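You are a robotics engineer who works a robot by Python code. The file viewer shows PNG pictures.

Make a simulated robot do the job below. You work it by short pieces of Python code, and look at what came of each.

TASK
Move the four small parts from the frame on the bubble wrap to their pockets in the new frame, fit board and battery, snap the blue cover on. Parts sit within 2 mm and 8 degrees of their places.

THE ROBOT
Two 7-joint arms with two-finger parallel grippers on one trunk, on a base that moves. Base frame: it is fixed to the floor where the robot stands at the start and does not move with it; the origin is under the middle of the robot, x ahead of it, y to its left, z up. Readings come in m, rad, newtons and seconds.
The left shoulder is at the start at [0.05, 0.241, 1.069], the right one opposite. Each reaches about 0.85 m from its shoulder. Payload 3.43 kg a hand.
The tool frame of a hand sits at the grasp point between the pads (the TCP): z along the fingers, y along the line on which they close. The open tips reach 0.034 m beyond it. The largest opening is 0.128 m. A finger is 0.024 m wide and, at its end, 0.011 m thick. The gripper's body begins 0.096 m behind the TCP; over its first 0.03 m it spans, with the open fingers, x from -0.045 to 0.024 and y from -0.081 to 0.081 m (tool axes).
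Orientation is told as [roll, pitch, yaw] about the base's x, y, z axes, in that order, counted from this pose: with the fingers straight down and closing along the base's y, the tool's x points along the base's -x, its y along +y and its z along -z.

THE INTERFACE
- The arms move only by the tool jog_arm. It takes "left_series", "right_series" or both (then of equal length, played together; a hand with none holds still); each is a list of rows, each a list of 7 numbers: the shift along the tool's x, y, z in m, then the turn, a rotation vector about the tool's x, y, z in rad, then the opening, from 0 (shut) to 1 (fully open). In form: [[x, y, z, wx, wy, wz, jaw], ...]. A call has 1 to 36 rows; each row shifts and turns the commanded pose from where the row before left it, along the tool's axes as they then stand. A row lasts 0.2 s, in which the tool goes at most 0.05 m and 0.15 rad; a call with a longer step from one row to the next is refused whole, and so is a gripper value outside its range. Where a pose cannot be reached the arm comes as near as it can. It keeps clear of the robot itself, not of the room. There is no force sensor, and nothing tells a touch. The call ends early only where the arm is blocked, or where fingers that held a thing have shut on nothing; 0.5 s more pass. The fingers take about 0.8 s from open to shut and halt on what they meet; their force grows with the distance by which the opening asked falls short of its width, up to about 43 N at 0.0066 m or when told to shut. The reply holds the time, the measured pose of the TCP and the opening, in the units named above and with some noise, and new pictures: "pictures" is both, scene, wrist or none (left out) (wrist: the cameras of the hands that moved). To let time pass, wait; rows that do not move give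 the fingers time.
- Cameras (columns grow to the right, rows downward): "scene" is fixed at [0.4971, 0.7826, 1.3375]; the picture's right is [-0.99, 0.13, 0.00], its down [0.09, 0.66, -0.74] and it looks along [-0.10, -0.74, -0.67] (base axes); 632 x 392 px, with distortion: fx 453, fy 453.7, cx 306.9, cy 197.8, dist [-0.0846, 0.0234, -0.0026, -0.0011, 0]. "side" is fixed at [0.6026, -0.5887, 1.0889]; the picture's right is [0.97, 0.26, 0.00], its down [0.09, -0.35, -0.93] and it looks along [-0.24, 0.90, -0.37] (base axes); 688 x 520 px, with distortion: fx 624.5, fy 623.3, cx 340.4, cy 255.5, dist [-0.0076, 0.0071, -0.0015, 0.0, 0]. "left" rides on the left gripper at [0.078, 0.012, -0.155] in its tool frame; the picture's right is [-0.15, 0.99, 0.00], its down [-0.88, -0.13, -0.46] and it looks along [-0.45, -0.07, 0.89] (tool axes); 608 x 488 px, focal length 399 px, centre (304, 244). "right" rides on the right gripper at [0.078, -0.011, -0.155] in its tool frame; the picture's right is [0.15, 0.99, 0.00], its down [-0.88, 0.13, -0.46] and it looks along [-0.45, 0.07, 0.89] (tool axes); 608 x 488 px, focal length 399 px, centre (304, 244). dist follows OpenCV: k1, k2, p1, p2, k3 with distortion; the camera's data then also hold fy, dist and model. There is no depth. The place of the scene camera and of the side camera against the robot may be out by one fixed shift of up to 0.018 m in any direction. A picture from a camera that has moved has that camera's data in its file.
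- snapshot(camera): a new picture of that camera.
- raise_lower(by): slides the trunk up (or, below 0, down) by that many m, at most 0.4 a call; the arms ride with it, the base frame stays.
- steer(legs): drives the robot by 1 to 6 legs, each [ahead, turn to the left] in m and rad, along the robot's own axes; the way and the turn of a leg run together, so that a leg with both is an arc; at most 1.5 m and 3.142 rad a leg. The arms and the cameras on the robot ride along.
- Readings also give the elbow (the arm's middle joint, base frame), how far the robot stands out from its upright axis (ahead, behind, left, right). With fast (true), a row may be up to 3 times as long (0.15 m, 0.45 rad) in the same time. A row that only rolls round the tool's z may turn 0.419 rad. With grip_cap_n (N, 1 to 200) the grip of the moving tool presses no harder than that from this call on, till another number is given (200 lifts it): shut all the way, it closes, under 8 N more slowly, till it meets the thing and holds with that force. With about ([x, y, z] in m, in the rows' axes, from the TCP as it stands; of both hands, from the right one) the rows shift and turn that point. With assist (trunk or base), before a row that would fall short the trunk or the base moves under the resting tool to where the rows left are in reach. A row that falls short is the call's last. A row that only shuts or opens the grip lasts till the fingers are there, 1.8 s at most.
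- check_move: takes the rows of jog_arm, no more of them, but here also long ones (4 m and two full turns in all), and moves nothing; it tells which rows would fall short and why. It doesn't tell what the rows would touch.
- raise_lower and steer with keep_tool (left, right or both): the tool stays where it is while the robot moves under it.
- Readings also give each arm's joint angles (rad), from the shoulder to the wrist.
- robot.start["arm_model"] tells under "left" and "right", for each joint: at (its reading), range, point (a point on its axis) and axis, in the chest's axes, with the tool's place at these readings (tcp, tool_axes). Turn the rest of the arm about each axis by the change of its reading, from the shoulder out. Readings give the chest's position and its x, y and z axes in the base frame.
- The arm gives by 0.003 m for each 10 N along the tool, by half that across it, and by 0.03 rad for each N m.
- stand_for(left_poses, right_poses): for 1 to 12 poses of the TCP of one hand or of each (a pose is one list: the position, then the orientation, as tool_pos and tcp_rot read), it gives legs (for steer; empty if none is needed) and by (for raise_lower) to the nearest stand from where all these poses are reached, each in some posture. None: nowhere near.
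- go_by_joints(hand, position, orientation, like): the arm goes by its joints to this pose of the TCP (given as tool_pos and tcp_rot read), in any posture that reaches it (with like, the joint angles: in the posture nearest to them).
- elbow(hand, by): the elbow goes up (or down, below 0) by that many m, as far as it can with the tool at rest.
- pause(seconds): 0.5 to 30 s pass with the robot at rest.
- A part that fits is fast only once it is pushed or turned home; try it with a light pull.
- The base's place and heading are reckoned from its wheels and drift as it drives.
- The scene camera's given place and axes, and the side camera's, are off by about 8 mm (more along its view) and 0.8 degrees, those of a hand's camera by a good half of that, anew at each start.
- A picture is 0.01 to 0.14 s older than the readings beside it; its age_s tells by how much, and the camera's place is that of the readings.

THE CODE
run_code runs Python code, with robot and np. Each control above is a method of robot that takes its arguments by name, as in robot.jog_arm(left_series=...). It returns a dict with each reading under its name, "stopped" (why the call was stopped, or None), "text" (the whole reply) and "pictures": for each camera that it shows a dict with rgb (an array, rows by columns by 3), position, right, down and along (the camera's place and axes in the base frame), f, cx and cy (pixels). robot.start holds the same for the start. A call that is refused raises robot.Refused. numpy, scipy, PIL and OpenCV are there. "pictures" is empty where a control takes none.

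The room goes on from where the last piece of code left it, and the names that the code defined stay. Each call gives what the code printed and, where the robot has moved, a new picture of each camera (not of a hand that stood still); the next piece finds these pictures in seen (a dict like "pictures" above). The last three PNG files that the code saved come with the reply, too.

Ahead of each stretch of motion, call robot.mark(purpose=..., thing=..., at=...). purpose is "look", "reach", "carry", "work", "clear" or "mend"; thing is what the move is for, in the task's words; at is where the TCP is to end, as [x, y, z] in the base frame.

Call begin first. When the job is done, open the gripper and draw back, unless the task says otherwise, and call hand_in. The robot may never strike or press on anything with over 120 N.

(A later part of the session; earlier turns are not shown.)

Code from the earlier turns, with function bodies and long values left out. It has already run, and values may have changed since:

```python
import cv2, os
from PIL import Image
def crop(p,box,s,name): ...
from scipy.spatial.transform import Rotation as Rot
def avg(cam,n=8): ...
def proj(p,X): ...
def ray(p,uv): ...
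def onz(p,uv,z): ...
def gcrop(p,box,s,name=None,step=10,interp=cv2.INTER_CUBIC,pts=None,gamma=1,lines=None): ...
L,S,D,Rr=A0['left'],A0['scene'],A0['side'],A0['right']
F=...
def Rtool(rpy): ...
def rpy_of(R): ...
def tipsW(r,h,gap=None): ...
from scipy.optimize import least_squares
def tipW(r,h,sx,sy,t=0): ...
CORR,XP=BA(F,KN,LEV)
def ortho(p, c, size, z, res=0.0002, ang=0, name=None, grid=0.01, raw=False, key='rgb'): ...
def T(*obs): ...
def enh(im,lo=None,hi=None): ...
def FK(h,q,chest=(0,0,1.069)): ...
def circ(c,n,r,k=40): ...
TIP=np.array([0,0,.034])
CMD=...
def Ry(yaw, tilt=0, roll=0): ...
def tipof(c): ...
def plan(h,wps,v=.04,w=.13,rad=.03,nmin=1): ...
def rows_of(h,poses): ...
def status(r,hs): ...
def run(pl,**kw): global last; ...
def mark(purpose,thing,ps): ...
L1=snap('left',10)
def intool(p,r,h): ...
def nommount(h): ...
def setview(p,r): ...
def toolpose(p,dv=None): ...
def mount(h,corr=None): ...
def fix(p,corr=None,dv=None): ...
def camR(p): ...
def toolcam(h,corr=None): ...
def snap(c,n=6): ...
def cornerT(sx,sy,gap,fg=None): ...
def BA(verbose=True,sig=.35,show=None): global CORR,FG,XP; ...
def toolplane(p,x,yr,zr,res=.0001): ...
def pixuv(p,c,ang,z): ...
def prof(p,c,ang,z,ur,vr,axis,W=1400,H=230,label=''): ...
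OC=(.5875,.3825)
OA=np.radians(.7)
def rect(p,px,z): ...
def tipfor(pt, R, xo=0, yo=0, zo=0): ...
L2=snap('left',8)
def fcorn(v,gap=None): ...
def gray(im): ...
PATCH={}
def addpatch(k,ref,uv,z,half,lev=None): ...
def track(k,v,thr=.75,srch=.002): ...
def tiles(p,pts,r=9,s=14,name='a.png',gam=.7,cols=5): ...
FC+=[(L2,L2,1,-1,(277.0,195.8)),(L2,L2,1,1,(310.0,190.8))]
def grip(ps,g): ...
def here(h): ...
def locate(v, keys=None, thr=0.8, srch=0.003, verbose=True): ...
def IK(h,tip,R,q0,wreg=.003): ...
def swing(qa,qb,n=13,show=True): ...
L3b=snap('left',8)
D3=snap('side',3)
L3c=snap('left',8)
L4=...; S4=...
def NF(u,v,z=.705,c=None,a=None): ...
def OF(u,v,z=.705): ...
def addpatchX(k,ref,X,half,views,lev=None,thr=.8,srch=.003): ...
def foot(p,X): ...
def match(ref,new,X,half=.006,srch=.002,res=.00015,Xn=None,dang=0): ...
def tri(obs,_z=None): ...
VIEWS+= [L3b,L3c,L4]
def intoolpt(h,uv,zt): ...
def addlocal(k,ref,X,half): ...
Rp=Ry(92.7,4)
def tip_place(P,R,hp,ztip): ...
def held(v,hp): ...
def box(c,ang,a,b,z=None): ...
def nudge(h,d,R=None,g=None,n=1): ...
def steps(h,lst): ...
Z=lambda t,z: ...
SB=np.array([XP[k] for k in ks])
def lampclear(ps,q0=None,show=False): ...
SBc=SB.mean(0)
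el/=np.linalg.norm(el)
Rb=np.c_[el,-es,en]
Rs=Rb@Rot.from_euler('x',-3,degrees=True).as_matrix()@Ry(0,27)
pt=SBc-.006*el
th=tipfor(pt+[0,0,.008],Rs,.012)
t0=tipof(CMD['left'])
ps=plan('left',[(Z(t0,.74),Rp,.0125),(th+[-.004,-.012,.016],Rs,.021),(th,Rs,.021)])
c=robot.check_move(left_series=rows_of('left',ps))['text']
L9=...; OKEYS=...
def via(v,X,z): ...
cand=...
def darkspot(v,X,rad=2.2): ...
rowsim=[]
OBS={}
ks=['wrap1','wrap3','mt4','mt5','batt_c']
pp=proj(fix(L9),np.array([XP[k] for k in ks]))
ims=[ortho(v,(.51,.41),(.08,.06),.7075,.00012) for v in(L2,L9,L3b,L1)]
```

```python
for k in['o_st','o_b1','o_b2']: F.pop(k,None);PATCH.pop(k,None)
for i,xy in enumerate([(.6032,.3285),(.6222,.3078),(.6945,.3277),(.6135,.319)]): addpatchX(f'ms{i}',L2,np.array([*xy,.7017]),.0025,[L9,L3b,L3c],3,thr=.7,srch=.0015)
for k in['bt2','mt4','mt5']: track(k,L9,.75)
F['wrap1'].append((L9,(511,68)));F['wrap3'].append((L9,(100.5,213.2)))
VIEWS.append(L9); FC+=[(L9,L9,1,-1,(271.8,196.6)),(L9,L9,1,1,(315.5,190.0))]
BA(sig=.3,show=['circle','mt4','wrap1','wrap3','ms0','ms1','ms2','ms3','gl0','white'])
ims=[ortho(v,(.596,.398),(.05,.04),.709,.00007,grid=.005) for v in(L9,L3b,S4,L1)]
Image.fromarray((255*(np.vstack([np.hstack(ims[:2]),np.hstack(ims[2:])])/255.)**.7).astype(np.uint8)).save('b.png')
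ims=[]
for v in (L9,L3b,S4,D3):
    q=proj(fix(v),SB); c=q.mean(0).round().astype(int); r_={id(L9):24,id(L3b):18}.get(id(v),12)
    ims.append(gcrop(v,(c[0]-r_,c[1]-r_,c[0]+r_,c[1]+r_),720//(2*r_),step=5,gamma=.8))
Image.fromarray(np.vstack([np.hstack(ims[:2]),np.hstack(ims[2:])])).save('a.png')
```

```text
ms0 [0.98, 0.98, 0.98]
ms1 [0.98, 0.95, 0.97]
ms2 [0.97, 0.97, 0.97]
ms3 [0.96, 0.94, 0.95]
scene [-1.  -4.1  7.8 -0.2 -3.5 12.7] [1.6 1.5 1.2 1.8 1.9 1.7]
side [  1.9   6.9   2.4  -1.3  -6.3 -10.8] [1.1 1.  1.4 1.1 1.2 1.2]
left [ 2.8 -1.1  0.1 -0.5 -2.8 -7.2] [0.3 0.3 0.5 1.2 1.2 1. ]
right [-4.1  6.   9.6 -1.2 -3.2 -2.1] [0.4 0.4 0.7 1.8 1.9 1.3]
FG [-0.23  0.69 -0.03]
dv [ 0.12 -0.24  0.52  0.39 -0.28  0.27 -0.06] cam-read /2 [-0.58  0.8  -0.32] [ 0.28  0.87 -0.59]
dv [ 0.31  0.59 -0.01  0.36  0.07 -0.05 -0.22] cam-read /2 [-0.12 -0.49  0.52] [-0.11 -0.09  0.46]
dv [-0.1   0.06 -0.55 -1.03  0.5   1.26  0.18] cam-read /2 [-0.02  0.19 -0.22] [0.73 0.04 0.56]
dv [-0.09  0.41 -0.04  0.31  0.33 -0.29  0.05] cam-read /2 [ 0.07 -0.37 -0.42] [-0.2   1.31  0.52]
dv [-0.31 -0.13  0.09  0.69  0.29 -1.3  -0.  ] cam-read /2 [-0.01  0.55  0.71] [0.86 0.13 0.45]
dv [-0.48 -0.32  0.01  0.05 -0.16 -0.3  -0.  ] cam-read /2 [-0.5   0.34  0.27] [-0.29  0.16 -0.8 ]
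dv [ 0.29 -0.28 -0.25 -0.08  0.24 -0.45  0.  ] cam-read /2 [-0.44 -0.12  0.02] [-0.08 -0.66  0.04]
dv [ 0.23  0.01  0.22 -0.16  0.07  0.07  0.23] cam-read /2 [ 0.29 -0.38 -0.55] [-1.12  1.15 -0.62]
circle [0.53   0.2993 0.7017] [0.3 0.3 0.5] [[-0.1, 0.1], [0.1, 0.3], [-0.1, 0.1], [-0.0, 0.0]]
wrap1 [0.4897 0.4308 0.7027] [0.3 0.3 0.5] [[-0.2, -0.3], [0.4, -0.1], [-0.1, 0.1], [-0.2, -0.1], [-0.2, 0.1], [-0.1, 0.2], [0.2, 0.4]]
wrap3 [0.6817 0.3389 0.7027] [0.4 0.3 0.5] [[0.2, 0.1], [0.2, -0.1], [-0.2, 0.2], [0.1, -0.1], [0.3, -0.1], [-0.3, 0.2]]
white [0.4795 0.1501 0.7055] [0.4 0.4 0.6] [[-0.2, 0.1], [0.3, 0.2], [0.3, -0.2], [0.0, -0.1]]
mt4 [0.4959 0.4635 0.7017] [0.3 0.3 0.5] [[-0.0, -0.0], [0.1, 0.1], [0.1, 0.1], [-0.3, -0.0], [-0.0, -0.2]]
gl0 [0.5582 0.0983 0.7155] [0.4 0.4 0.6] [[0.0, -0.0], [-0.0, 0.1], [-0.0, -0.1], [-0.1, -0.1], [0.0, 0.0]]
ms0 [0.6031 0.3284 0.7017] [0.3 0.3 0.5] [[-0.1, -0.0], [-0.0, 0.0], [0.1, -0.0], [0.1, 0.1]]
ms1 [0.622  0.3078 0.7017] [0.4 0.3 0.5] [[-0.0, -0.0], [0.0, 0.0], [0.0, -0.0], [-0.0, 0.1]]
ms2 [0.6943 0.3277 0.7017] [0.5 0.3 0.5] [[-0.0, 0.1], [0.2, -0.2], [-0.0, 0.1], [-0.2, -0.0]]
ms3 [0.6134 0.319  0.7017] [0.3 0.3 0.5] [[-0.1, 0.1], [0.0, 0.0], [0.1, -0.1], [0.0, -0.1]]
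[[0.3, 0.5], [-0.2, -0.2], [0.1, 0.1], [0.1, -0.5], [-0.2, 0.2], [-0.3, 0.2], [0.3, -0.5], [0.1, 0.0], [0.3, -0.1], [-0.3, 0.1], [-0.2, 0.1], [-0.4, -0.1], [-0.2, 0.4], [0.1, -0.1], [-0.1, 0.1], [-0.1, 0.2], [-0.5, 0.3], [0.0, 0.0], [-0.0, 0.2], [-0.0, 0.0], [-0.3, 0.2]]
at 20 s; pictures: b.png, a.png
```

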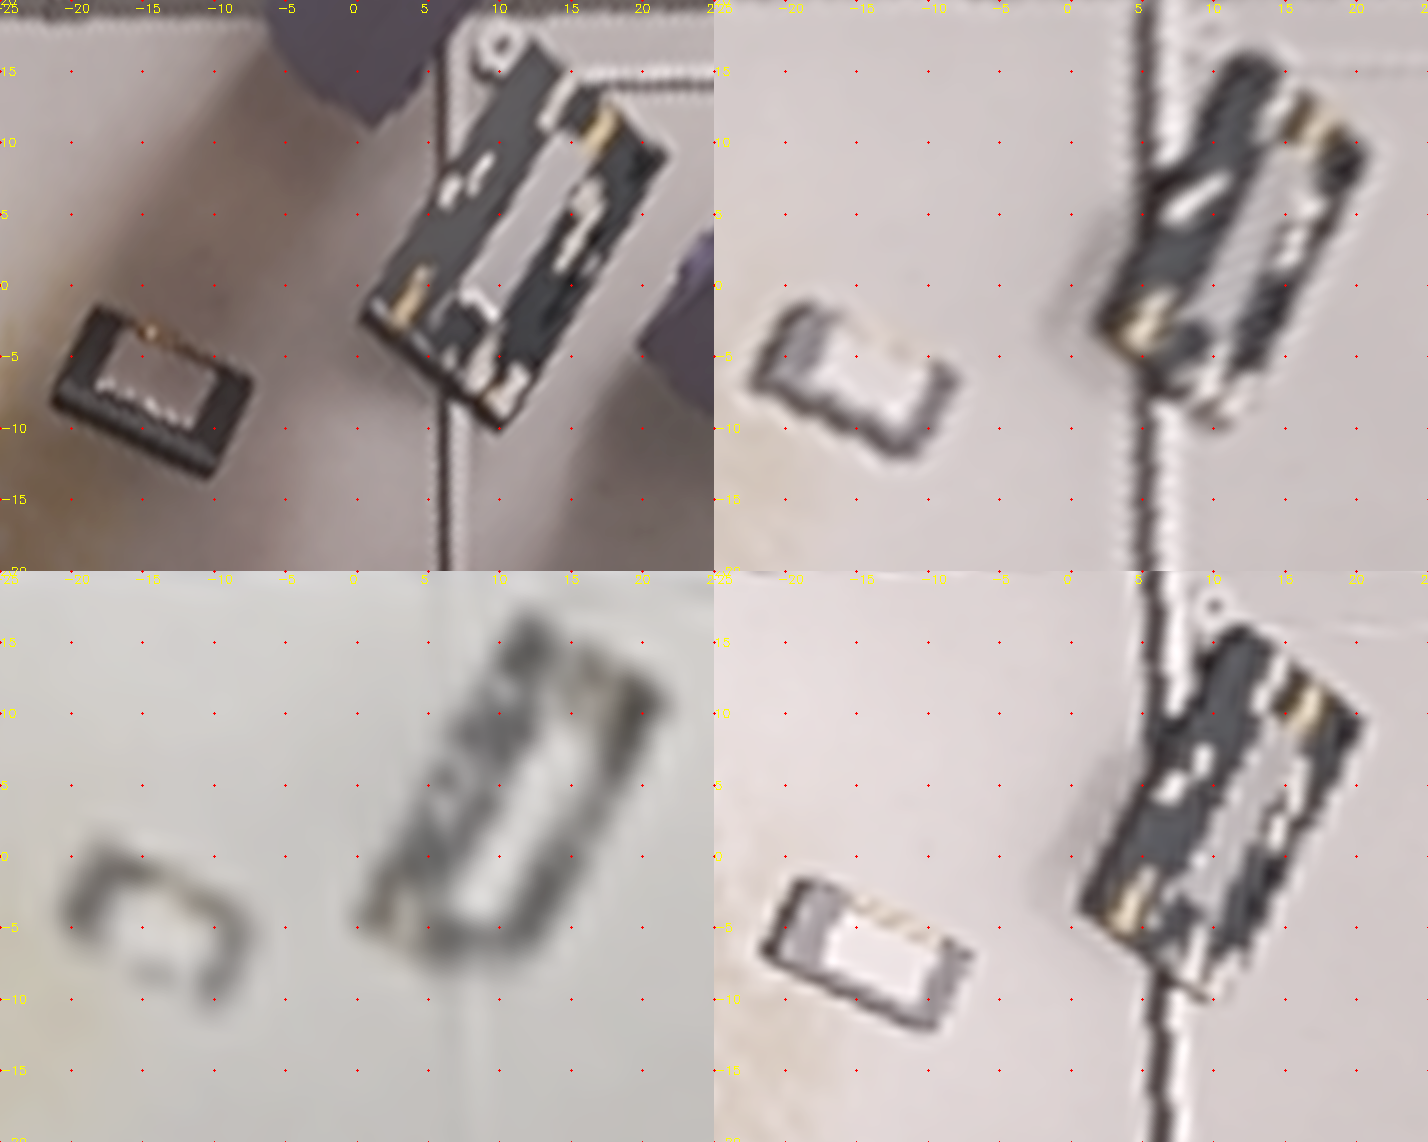

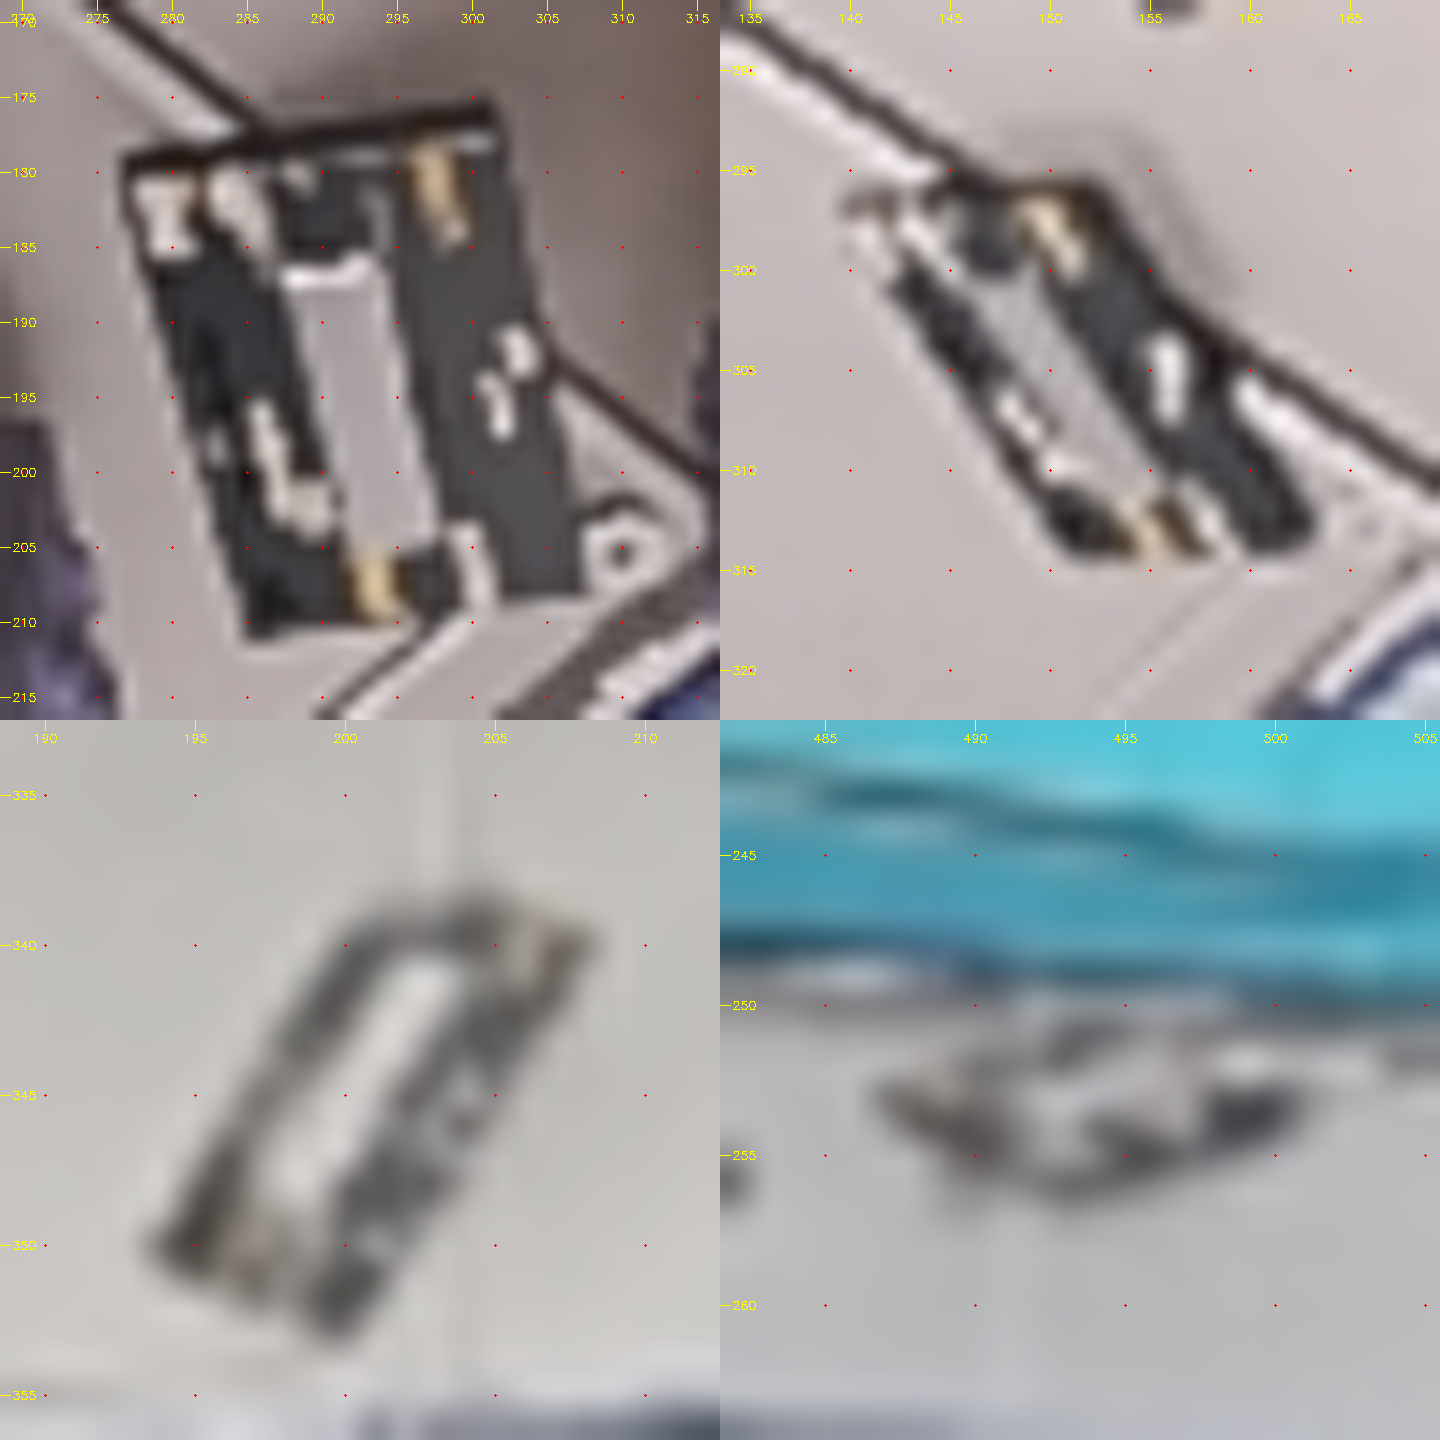

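```python
src=[OF(-73,12,.709),OF(-78,-32,.709),OF(-4,8,.708),OF(19,18,.709),OF(76,32,.709),OF(76,-32,.709)];dst=[]
for X in src:
    m,s=match(S,S4,X,.012,.003); dst.append(onz(fix(S),m,X[2])); print(np.round((dst[-1]-X)*1e3,2),round(float(s),2))
def rigid2(a,b):
    a=np.array(a)[:,:2];b=np.array(b)[:,:2];ca,cb=a.mean(0),b.mean(0);H=(a-ca).T@(b-cb);th=np.arctan2(H[0,1]-H[1,0],H[0,0]+H[1,1]);R=Rot.from_euler('z',th).as_matrix();return R,np.r_[cb,0]-R@np.r_[ca,0],th
Ro,to,tho=rigid2(src,dst); print(np.degrees(tho))
def moved(p,R,t):
    q=fix(p); q['position']=R@q['position']+t; q['R']=q['R']@R.T; return q
L1m,L2m=moved(L1,Ro,to),moved(L2,Ro,to); L9f,L3f,S4f=fix(L9),fix(L3b),fix(S4)
o=lambda k,v:OBS[k,id(v)][0]
TP={'fs1':[(L9f,o('fs1',L9)),(L1m,o('fs1',L1)),(L2m,(294.8,164.4))],'fs2':[(L9f,o('fs2',L9)),(L1m,o('fs2',L1)),(L2m,o('fs2',L2))],
'ob2':[(L9f,o('ob2',L9)),(L1m,o('ob2',L1)),(L2m,o('ob2',L2))],'ob3':[(L9f,o('ob3',L9)),(L1m,o('ob3',L1))],'ob4':[(L9f,o('ob4',L9)),(L1m,o('ob4',L1)),(L2m,o('ob4',L2))],'ob6':[(L9f,o('ob6',L9)),(L2m,(170,333.5))],
'spkA':[(L9f,(459.2,61.7)),(L1m,(309.4,183.0))],'spkB':[(L9f,(441.8,75.7)),(L1m,(311.7,197.4))],'spkC':[(L9f,(467.9,66.4)),(L1m,(318.3,177.7))],
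'ledge':[(L9f,(460.2,96.7)),(L1m,(339.2,188.3))],
'ear':[(L9f,(317.5,152.8)),(L1m,(309.4,289.3))],'earA':[(L9f,(330.6,153.6)),(L1m,(317.2,282.4))],'earB':[(L9f,(306.6,161.8)),(L1m,(311.4,297.7))],
'g1':[(L9f,(297.5,180.7)),(L1m,(317.6,309.8)),(L3f,(149.6,297.3))],'g2':[(L9f,(293.4,207.7)),(L1m,(340.3,321.6)),(L3f,(155.0,313.2))],'w1':[(L9f,(303,192)),(L1m,(331,311.7))],'w2':[(L9f,(301.6,195.4)),(L1m,(334,314))],'w3':[(L9f,(286.3,197.3)),(L1m,(327.8,321)),(L3f,(148.3,307.2))],'w4':[(L9f,(284.3,181.7)),(L1m,(314,316)),(L3f,(143.4,297.7))],
'c2':[(L9f,(307.8,208.3)),(L1m,(348.5,316))],'c3':[(L9f,(284.8,211.3)),(L1m,(340.2,326.8))]}
TX={}
for k,ob in TP.items(): TX[k],r_=tri(ob); print(k,np.round(TX[k],4),[list(x) for x in r_])
Q=np.array([TX[k] for k in('g1','g2','w1','w2','w3','w4','c2','c3')]); qc=Q.mean(0); en=np.linalg.svd(Q-qc)[2][2]; en*=np.sign(en[2]); print(en,(Q-qc)@en*1e3)
def onplane(p,uv,c,n):
    d=ray(p,np.array(uv,float)); o_=p['position']; return o_+d*(((c-o_)@n)/(d@n))[...,None]
SB=onplane(L9f,[(301.9,176.9),(307.8,208.3),(284.8,211.3),(276.6,180.3)],qc,en); print(SB,np.linalg.norm(SB-np.roll(SB,1,0),axis=1))
```

```text
[-0.7   1.39  0.  ] 0.97
[-1.06  1.58  0.  ] 0.96
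[-0.54  0.74  0.  ] 0.96
[0.5 0.3 0. ] 0.98
[-0.69  0.48  0.  ] 0.98
[-1.15  0.44  0.  ] 0.97
-0.4534269089269135
fs1 [0.5269 0.3812 0.7054] [[-0.0, 0.2], [-0.1, -0.1], [-0.1, 0.1]]
fs2 [0.5285 0.3692 0.7054] [[0.2, 0.2], [0.2, -0.1], [-0.4, -0.1]]
ob2 [0.5189 0.4156 0.7072] [[-0.0, 0.3], [-0.1, -0.4], [-0.2, 0.2]]
ob3 [0.6069 0.4163 0.7073] [[-0.0, 0.1], [-0.0, -0.1]]
ob4 [0.6071 0.3522 0.7076] [[0.0, -0.1], [0.0, -0.1], [-0.1, 0.2]]
ob6 [0.6619 0.3682 0.7079] [[0.0, -0.2], [-0.0, 0.2]]
spkA [0.5094 0.403  0.7094] [[-0.1, 0.2], [-0.1, -0.1]]
spkB [0.5182 0.4029 0.7094] [[-0.2, 0.5], [-0.2, -0.3]]
spkC [0.5071 0.4084 0.7089] [[-0.1, 0.4], [-0.2, -0.2]]
ledge [0.5156 0.4196 0.7089] [[0.1, -0.2], [0.1, 0.1]]
ear [0.5821 0.3918 0.7087] [[-0.0, 0.2], [-0.1, -0.1]]
earA [0.5781 0.3976 0.7081] [[-0.0, 0.1], [-0.0, -0.1]]
earB [0.5893 0.392  0.7082] [[-0.0, 0.2], [-0.1, -0.1]]
g1 [0.5985 0.3945 0.7112] [[-0.2, -0.9], [-0.4, 1.0], [0.8, 0.1]]
g2 [0.613  0.4089 0.7086] [[0.2, -0.5], [0.2, 0.8], [0.2, -0.3]]
w1 [0.602  0.4037 0.71  ] [[0.1, -0.4], [0.1, 0.3]]
w2 [0.6044 0.4054 0.7095] [[-0.0, 0.0], [-0.0, -0.0]]
w3 [0.6107 0.4003 0.709 ] [[0.1, -0.0], [0.0, 0.8], [0.4, -0.5]]
w4 [0.6042 0.3912 0.7096] [[-0.3, -0.3], [-0.5, 0.7], [0.8, 0.1]]
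c2 [0.608  0.415  0.7093] [[0.1, -0.3], [0.1, 0.2]]
c3 [0.6186 0.4083 0.7069] [[0.1, -0.6], [0.2, 0.4]]
[ 0.18036135 -0.00173159  0.98359889] [ 0.34498755  0.32529187 -0.30996188 -0.34147731  0.36152641 -0.23286007  0.15261266 -0.30011922]
[[0.59570413 0.39485871 0.71140705]
 [0.60820453 0.41529107 0.70915084]
 [0.61877749 0.40838384 0.70719993]
 [0.60631706 0.38791929 0.70944876]] [0.01283061 0.02405893 0.01277903 0.02406485]
at 20 s; pictures: none, as the robot has not moved
```

```python
OKEYS+=['ms0','ms1','ms2','ms3']
SBc=SB.mean(0); el=(SB[1]-SB[0]+SB[2]-SB[3]);el/=np.linalg.norm(el); es=(SB[3]-SB[0]+SB[2]-SB[1]);es-=el*(es@el);es/=np.linalg.norm(es); en=np.cross(es,el)
Rb=np.c_[el,-es,en]; eu=Rot.from_matrix(Rb).as_euler('ZYX',degrees=True); print(SBc,eu)
Rs=Rb@Rot.from_euler('x',2-eu[2],degrees=True).as_matrix()@Ry(0,28)
ptg=SBc-.0082*el-.0006*en; ptg[2]=.70795
tg=tipfor(ptg,Rs,.0118)
ps=plan('left',[(tg+[.0004,.0004,.0020],Rs,.0175)],nmin=3); print(lampclear(ps,show=True))
if lampclear(ps).min()>10:
    mark('reach','small part (charging board)',ps)
    r=run({'left':ps}); L10=snap('left',8); locate(L10,OKEYS); tp,tR=toolpose(L10); print('to go',(tg-tp-tR@TIP)*1e3)
    print(np.round((SB-tp)@tR*1e3,2))
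    gcrop(L10,(250,150,350,250),11,'a.png',step=5,gamma=.7,pts=proj(fix(L10),np.vstack([SB,fcorn(L10)])))
```

```text
[0.6072508  0.40161323 0.70930165] [58.60280576  5.37153228  8.908345  ]
q end [ 1.26  0.71 -1.38  1.19  0.96 -1.48  1.52] err 0.0 wrist [0.562 0.311 0.964]
[25. 29. 31.]
left t 21.0 tip cmd [0.6091 0.4042 0.7145] read-cmd mm [ 0.8 -1.8 -1.4] rot err deg [ 0.07 -0.15 -0.04] gap 0.0173 stopped None
n 7 rms px 0.04 dv [-1.16  0.24  0.26 -0.21  0.25  1.16] tip [0.60829 0.40301 0.71328] tip-cmd [-0.84 -1.23 -1.21] rot-cmd [ 0.08 -0.13  0.05]
to go [ 0.43824194  0.83332906 -0.791479  ]
[[13.28  6.4  30.69]
 [-7.93  6.35 42.04]
 [-7.01 -6.33 43.31]
 [14.21 -6.33 31.96]]
at 21 s; pictures: scene, left, side, a.png
```

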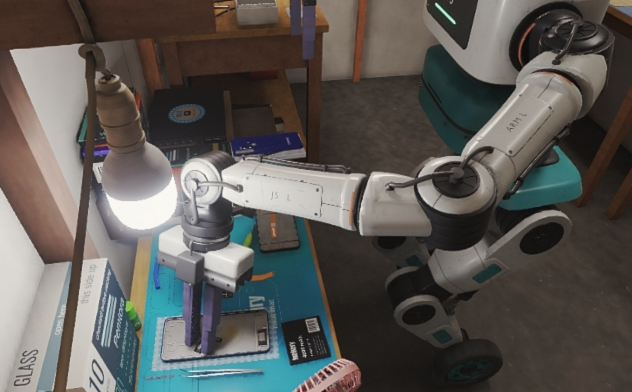

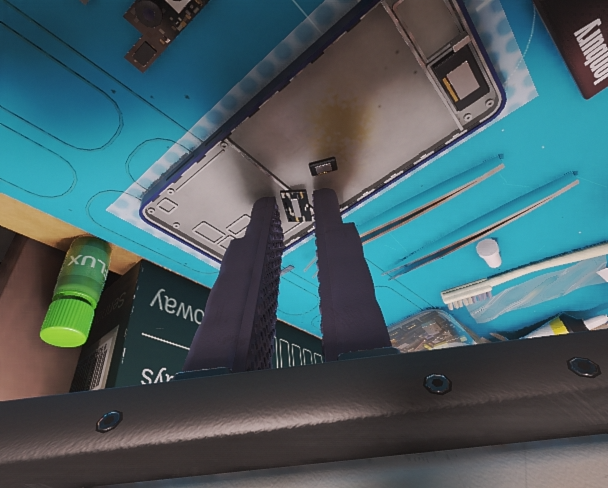

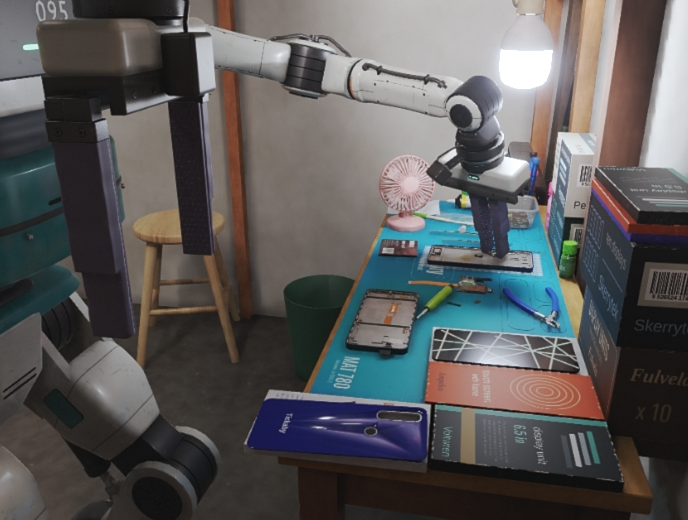

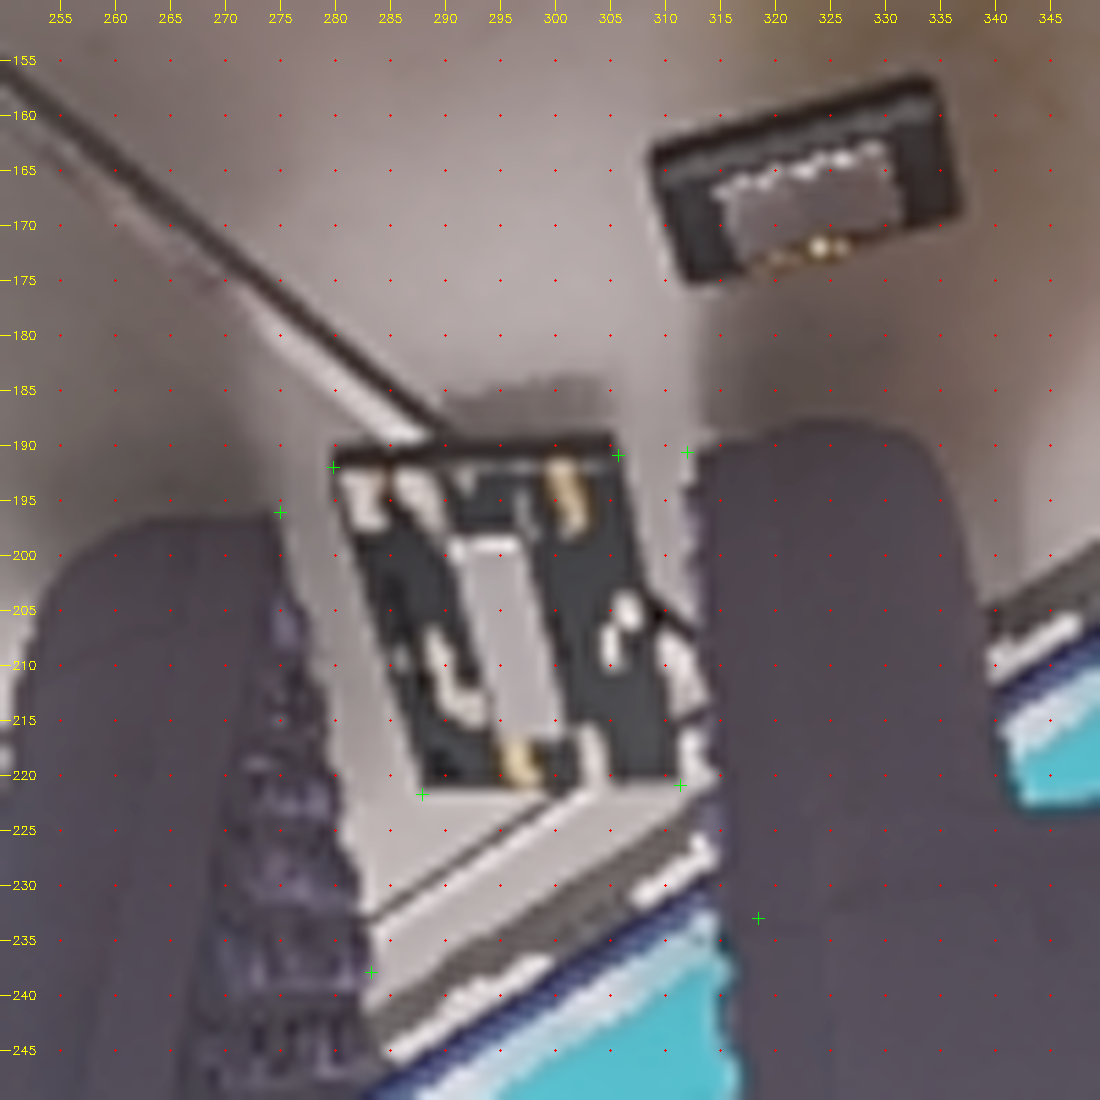

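```python
ps=grip(nudge('left',(.6,1.05,-1.05)),0)
mark('reach','small part (charging board)',ps)
r=run({'left':ps},grip_cap_n=3); L11=snap('left',8); locate(L11,OKEYS); tp,tR=toolpose(L11); print('to go',(tg-tp-tR@TIP)*1e3); D11=snap('side',3)
SBt=(SB-tp)@tR; print(np.round(SBt*1e3,2))
gcrop(L11,(250,150,350,250),11,'a.png',step=5,gamma=.7,pts=proj(fix(L11),np.vstack([SB,fcorn(L11),TX['earA'],TX['earB']])));
```

```text
left t 22.1 tip cmd [0.6097 0.4053 0.7134] read-cmd mm [-1.7  0.1  0.2] rot err deg [ 0.07 -0.15  0.07] gap 0.0125 stopped None
n 7 rms px 0.07 dv [-0.07 -0.28 -0.3  -0.07  0.01  0.14] tip [0.6083  0.40456 0.71259] tip-cmd [-1.43 -0.73 -0.84] rot-cmd [ 0.03 -0.1   0.07]
to go [ 0.42512216 -0.72198126 -0.10665491]
[[14.24  5.62 29.53]
 [-6.99  5.57 40.86]
 [-6.06 -7.11 42.13]
 [15.17 -7.11 30.81]]
at 22 s; pictures: scene, left, side, a.png
```

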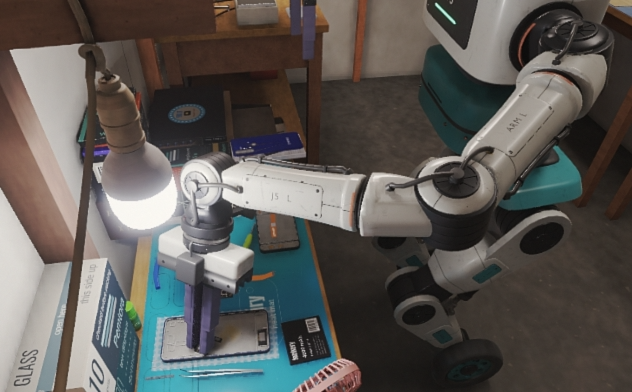

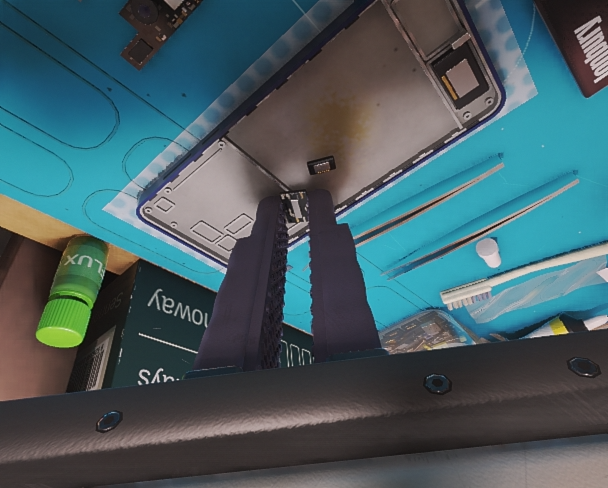

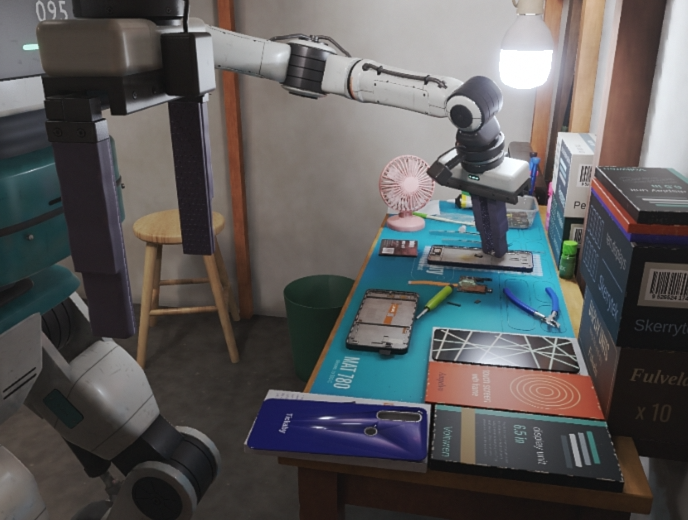

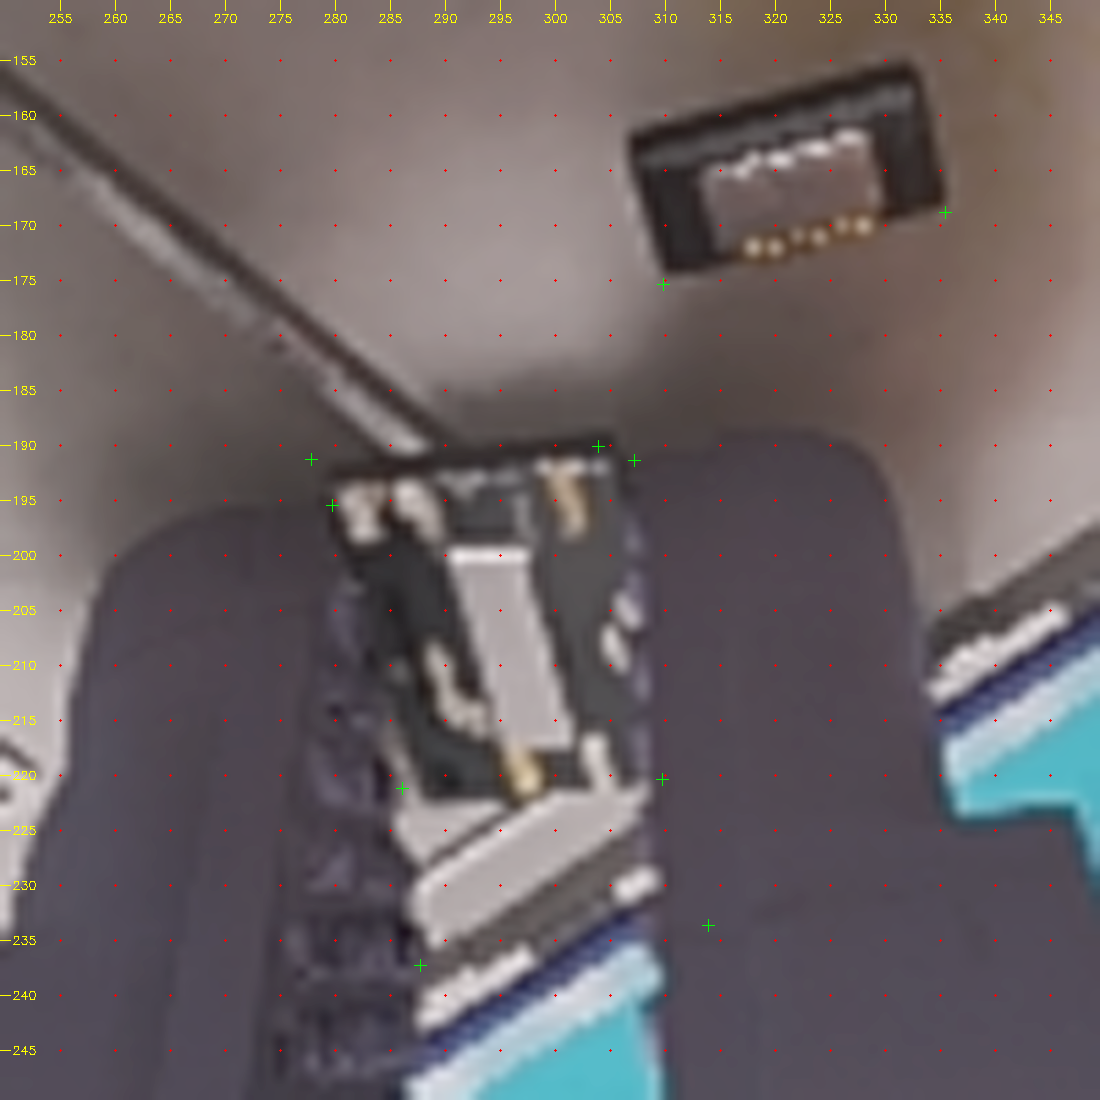

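```python
NA=np.radians(-87.3); NC=np.array([.4751,.1363])
a=ortho(L3c,NF(-66,0)[:2],(.04,.084),.7057,.00006,ang=NA,grid=.005); b=ortho(L4,NF(-66,0)[:2],(.04,.084),.7057,.00006,ang=NA,grid=.005)
Image.fromarray((255*(np.hstack([a,b])/255.)**1.5).astype(np.uint8)).save('a.png')
a=ortho(L3c,NC,(.18,.09),.7082,.00012,ang=NA); b=ortho(L4,NC,(.18,.09),.7082,.00012,ang=NA)
Image.fromarray((255*(np.vstack([a,b])/255.)**.7).astype(np.uint8)).save('b.png')
```

```text
at 22 s; pictures: a.png, b.png
```

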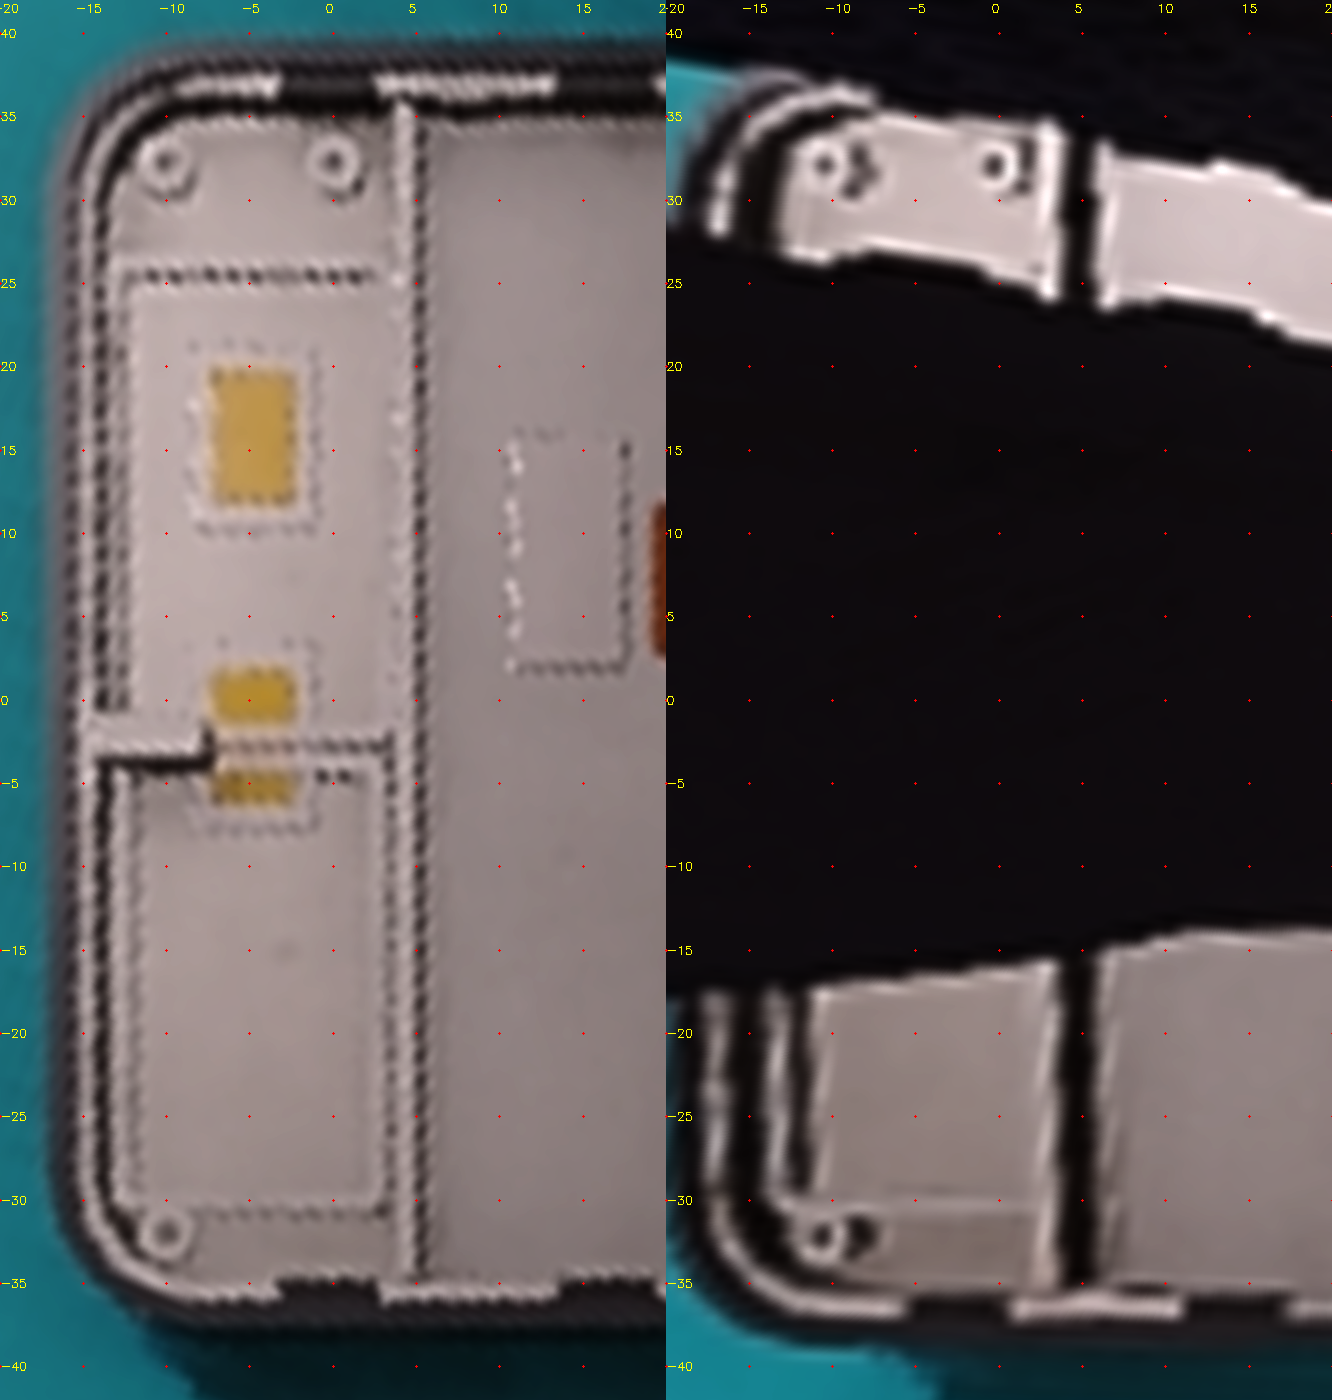

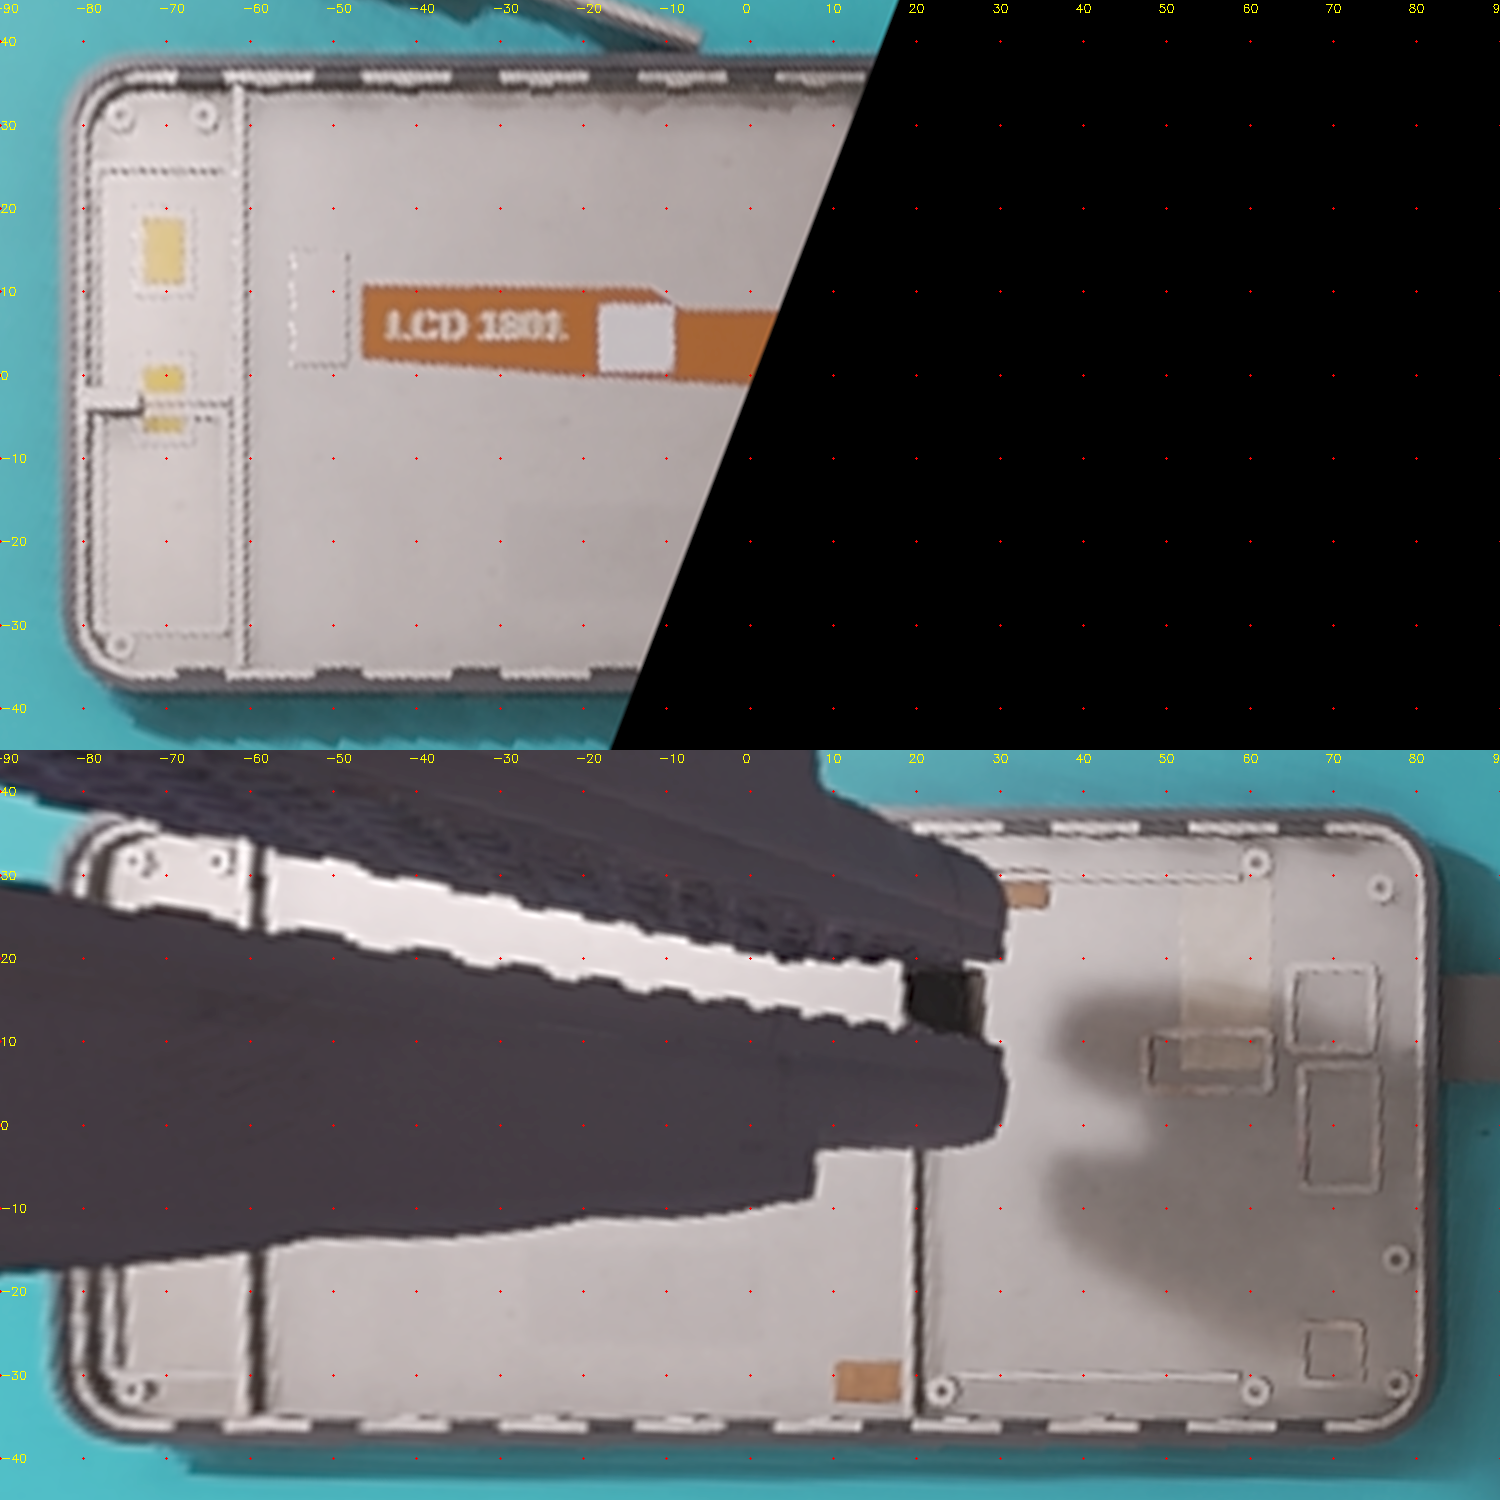

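```python
PS=NF(-70.9,-17.1,.7047); PK=NF(-70.9,12.0,.7047)
LOC=np.array([[-12,6.4,0],[12,6.4,0],[12,-6.4,0],[-12,-6.4,0]])*1e-3
def fitheld(uv,idx,c0,R0_,sig=(.0007,.0002,.0007),sr=(.08,.03,.01)):
    tc=toolcam('left')
    def f(x):
        R=R0_@Rot.from_rotvec(x[3:]).as_matrix(); return np.r_[((proj(tc,x[:3]+LOC[idx]@R.T)-uv)/.3).ravel(),(x[:3]-c0)/sig,x[3:]/sr]
    s=least_squares(f,np.r_[c0,0,0,0],x_scale=.001); R=R0_@Rot.from_rotvec(s.x[3:]).as_matrix(); print(np.round(s.x[:3]*1e3,2),np.degrees(s.x[3:]),np.round(s.fun,1)); return s.x[:3],R
tp,tR=toolpose(L11); c0=SBt.mean(0); c0[1]=0
hc,hR=fitheld(np.array([(305.5,191.2),(288.4,222.6),(279.9,193.6)]),[0,2,3],c0,tR.T@Rb)
Rq=Ry(2.7,15); print(Rot.from_matrix(Rq@hR).as_euler('ZYX',degrees=True))
t=tip_place(PS,Rq,hc,.7175); t0=tipof(CMD['left'])
ps=plan('left',[(t0+[-.002,-.005,.022],Rs,0),(t+[.003,.004,.016],Rq,0),(t,Rq,0)],nmin=12); lc=lampclear(ps,show=True); print(lc)
c=robot.check_move(left_series=rows_of('left',ps))['text']; print(c)
if 'short' not in c and lc.min()>10:
    mark('carry','small part (charging board)',ps)
    r=run({'left':ps}); L12=snap('left',8); D12=snap('side',4); S12=snap('scene',4)
    addlocal('n_gold2',L3c,NF(-70.7,-2,.7052),.006)
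    BKEYS=['n_white','n_lcd','n_or1','mt1','mt2','mt3','bd1','bd2','bd3','ms0','ms1']+[f'gl{i}' for i in range(7)]+[f'nbs{i}' for i in range(6)]
    print([o[0] for o in locate(L12,BKEYS)])
    tp,tR=toolpose(L12); W=tp+(hc+LOC@hR.T)@tR.T; print(W)
    gcrop(L12,(250,150,350,250),11,'a.png',step=5,gamma=.7,pts=proj(fix(L12),W),lines=[proj(fix(L12),box(PS,NA,14.4,25.4,.7057))])
    a=gcrop(D12,(355,265,405,310),14,step=5,gamma=.6,pts=proj(fix(D12),W)); b=gcrop(S12,(260,220,310,265),14,step=5,gamma=.6,pts=proj(fix(S12),W)); Image.fromarray(np.hstack([a,b])).save('b.png')
    ortho(L12,NC,(.18,.09),.7065,.00012,ang=NA,name='c.png')
```

```text
[ 3.24  0.13 35.83] [-2.14599967  0.87692257  0.50100981] [ 0.6  0.  -0.7  0.  -0.5 -0.2 -1.2  0.7 -0.  -0.5  0.5  0.9]
[ 3.24247716 13.89645827  4.96581597]
q end [ 1.19  0.89 -1.43  2.05  1.04 -1.45  1.22] err 0.0 wrist [0.388 0.203 0.978]
[ 29.  35.  62.  80. 100. 118. 136. 155. 174. 198. 204. 210.]
every row is in reach
left t 25.0 tip cmd [0.4573 0.2063 0.7175] read-cmd mm [-0.2 -0.5  0.9] rot err deg [-0.07  0.21  0.21] gap 0.0126 stopped None
Traceback (most recent call last):
  File "code45", line 20, in <module>
    print([o[0] for o in locate(L12,BKEYS)])
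                         ~~~~~~^^^^^^^^^^^
  File "code21", line 14, in locate
    ref,uv,half=PATCH[k]; X=onz(fix(ref),np.array(uv,float),XP[k][2]); q=proj(fix(v),X)
                                                            ~~^^^
KeyError: 'nbs0'
at 25 s; pictures: scene, left, side
```

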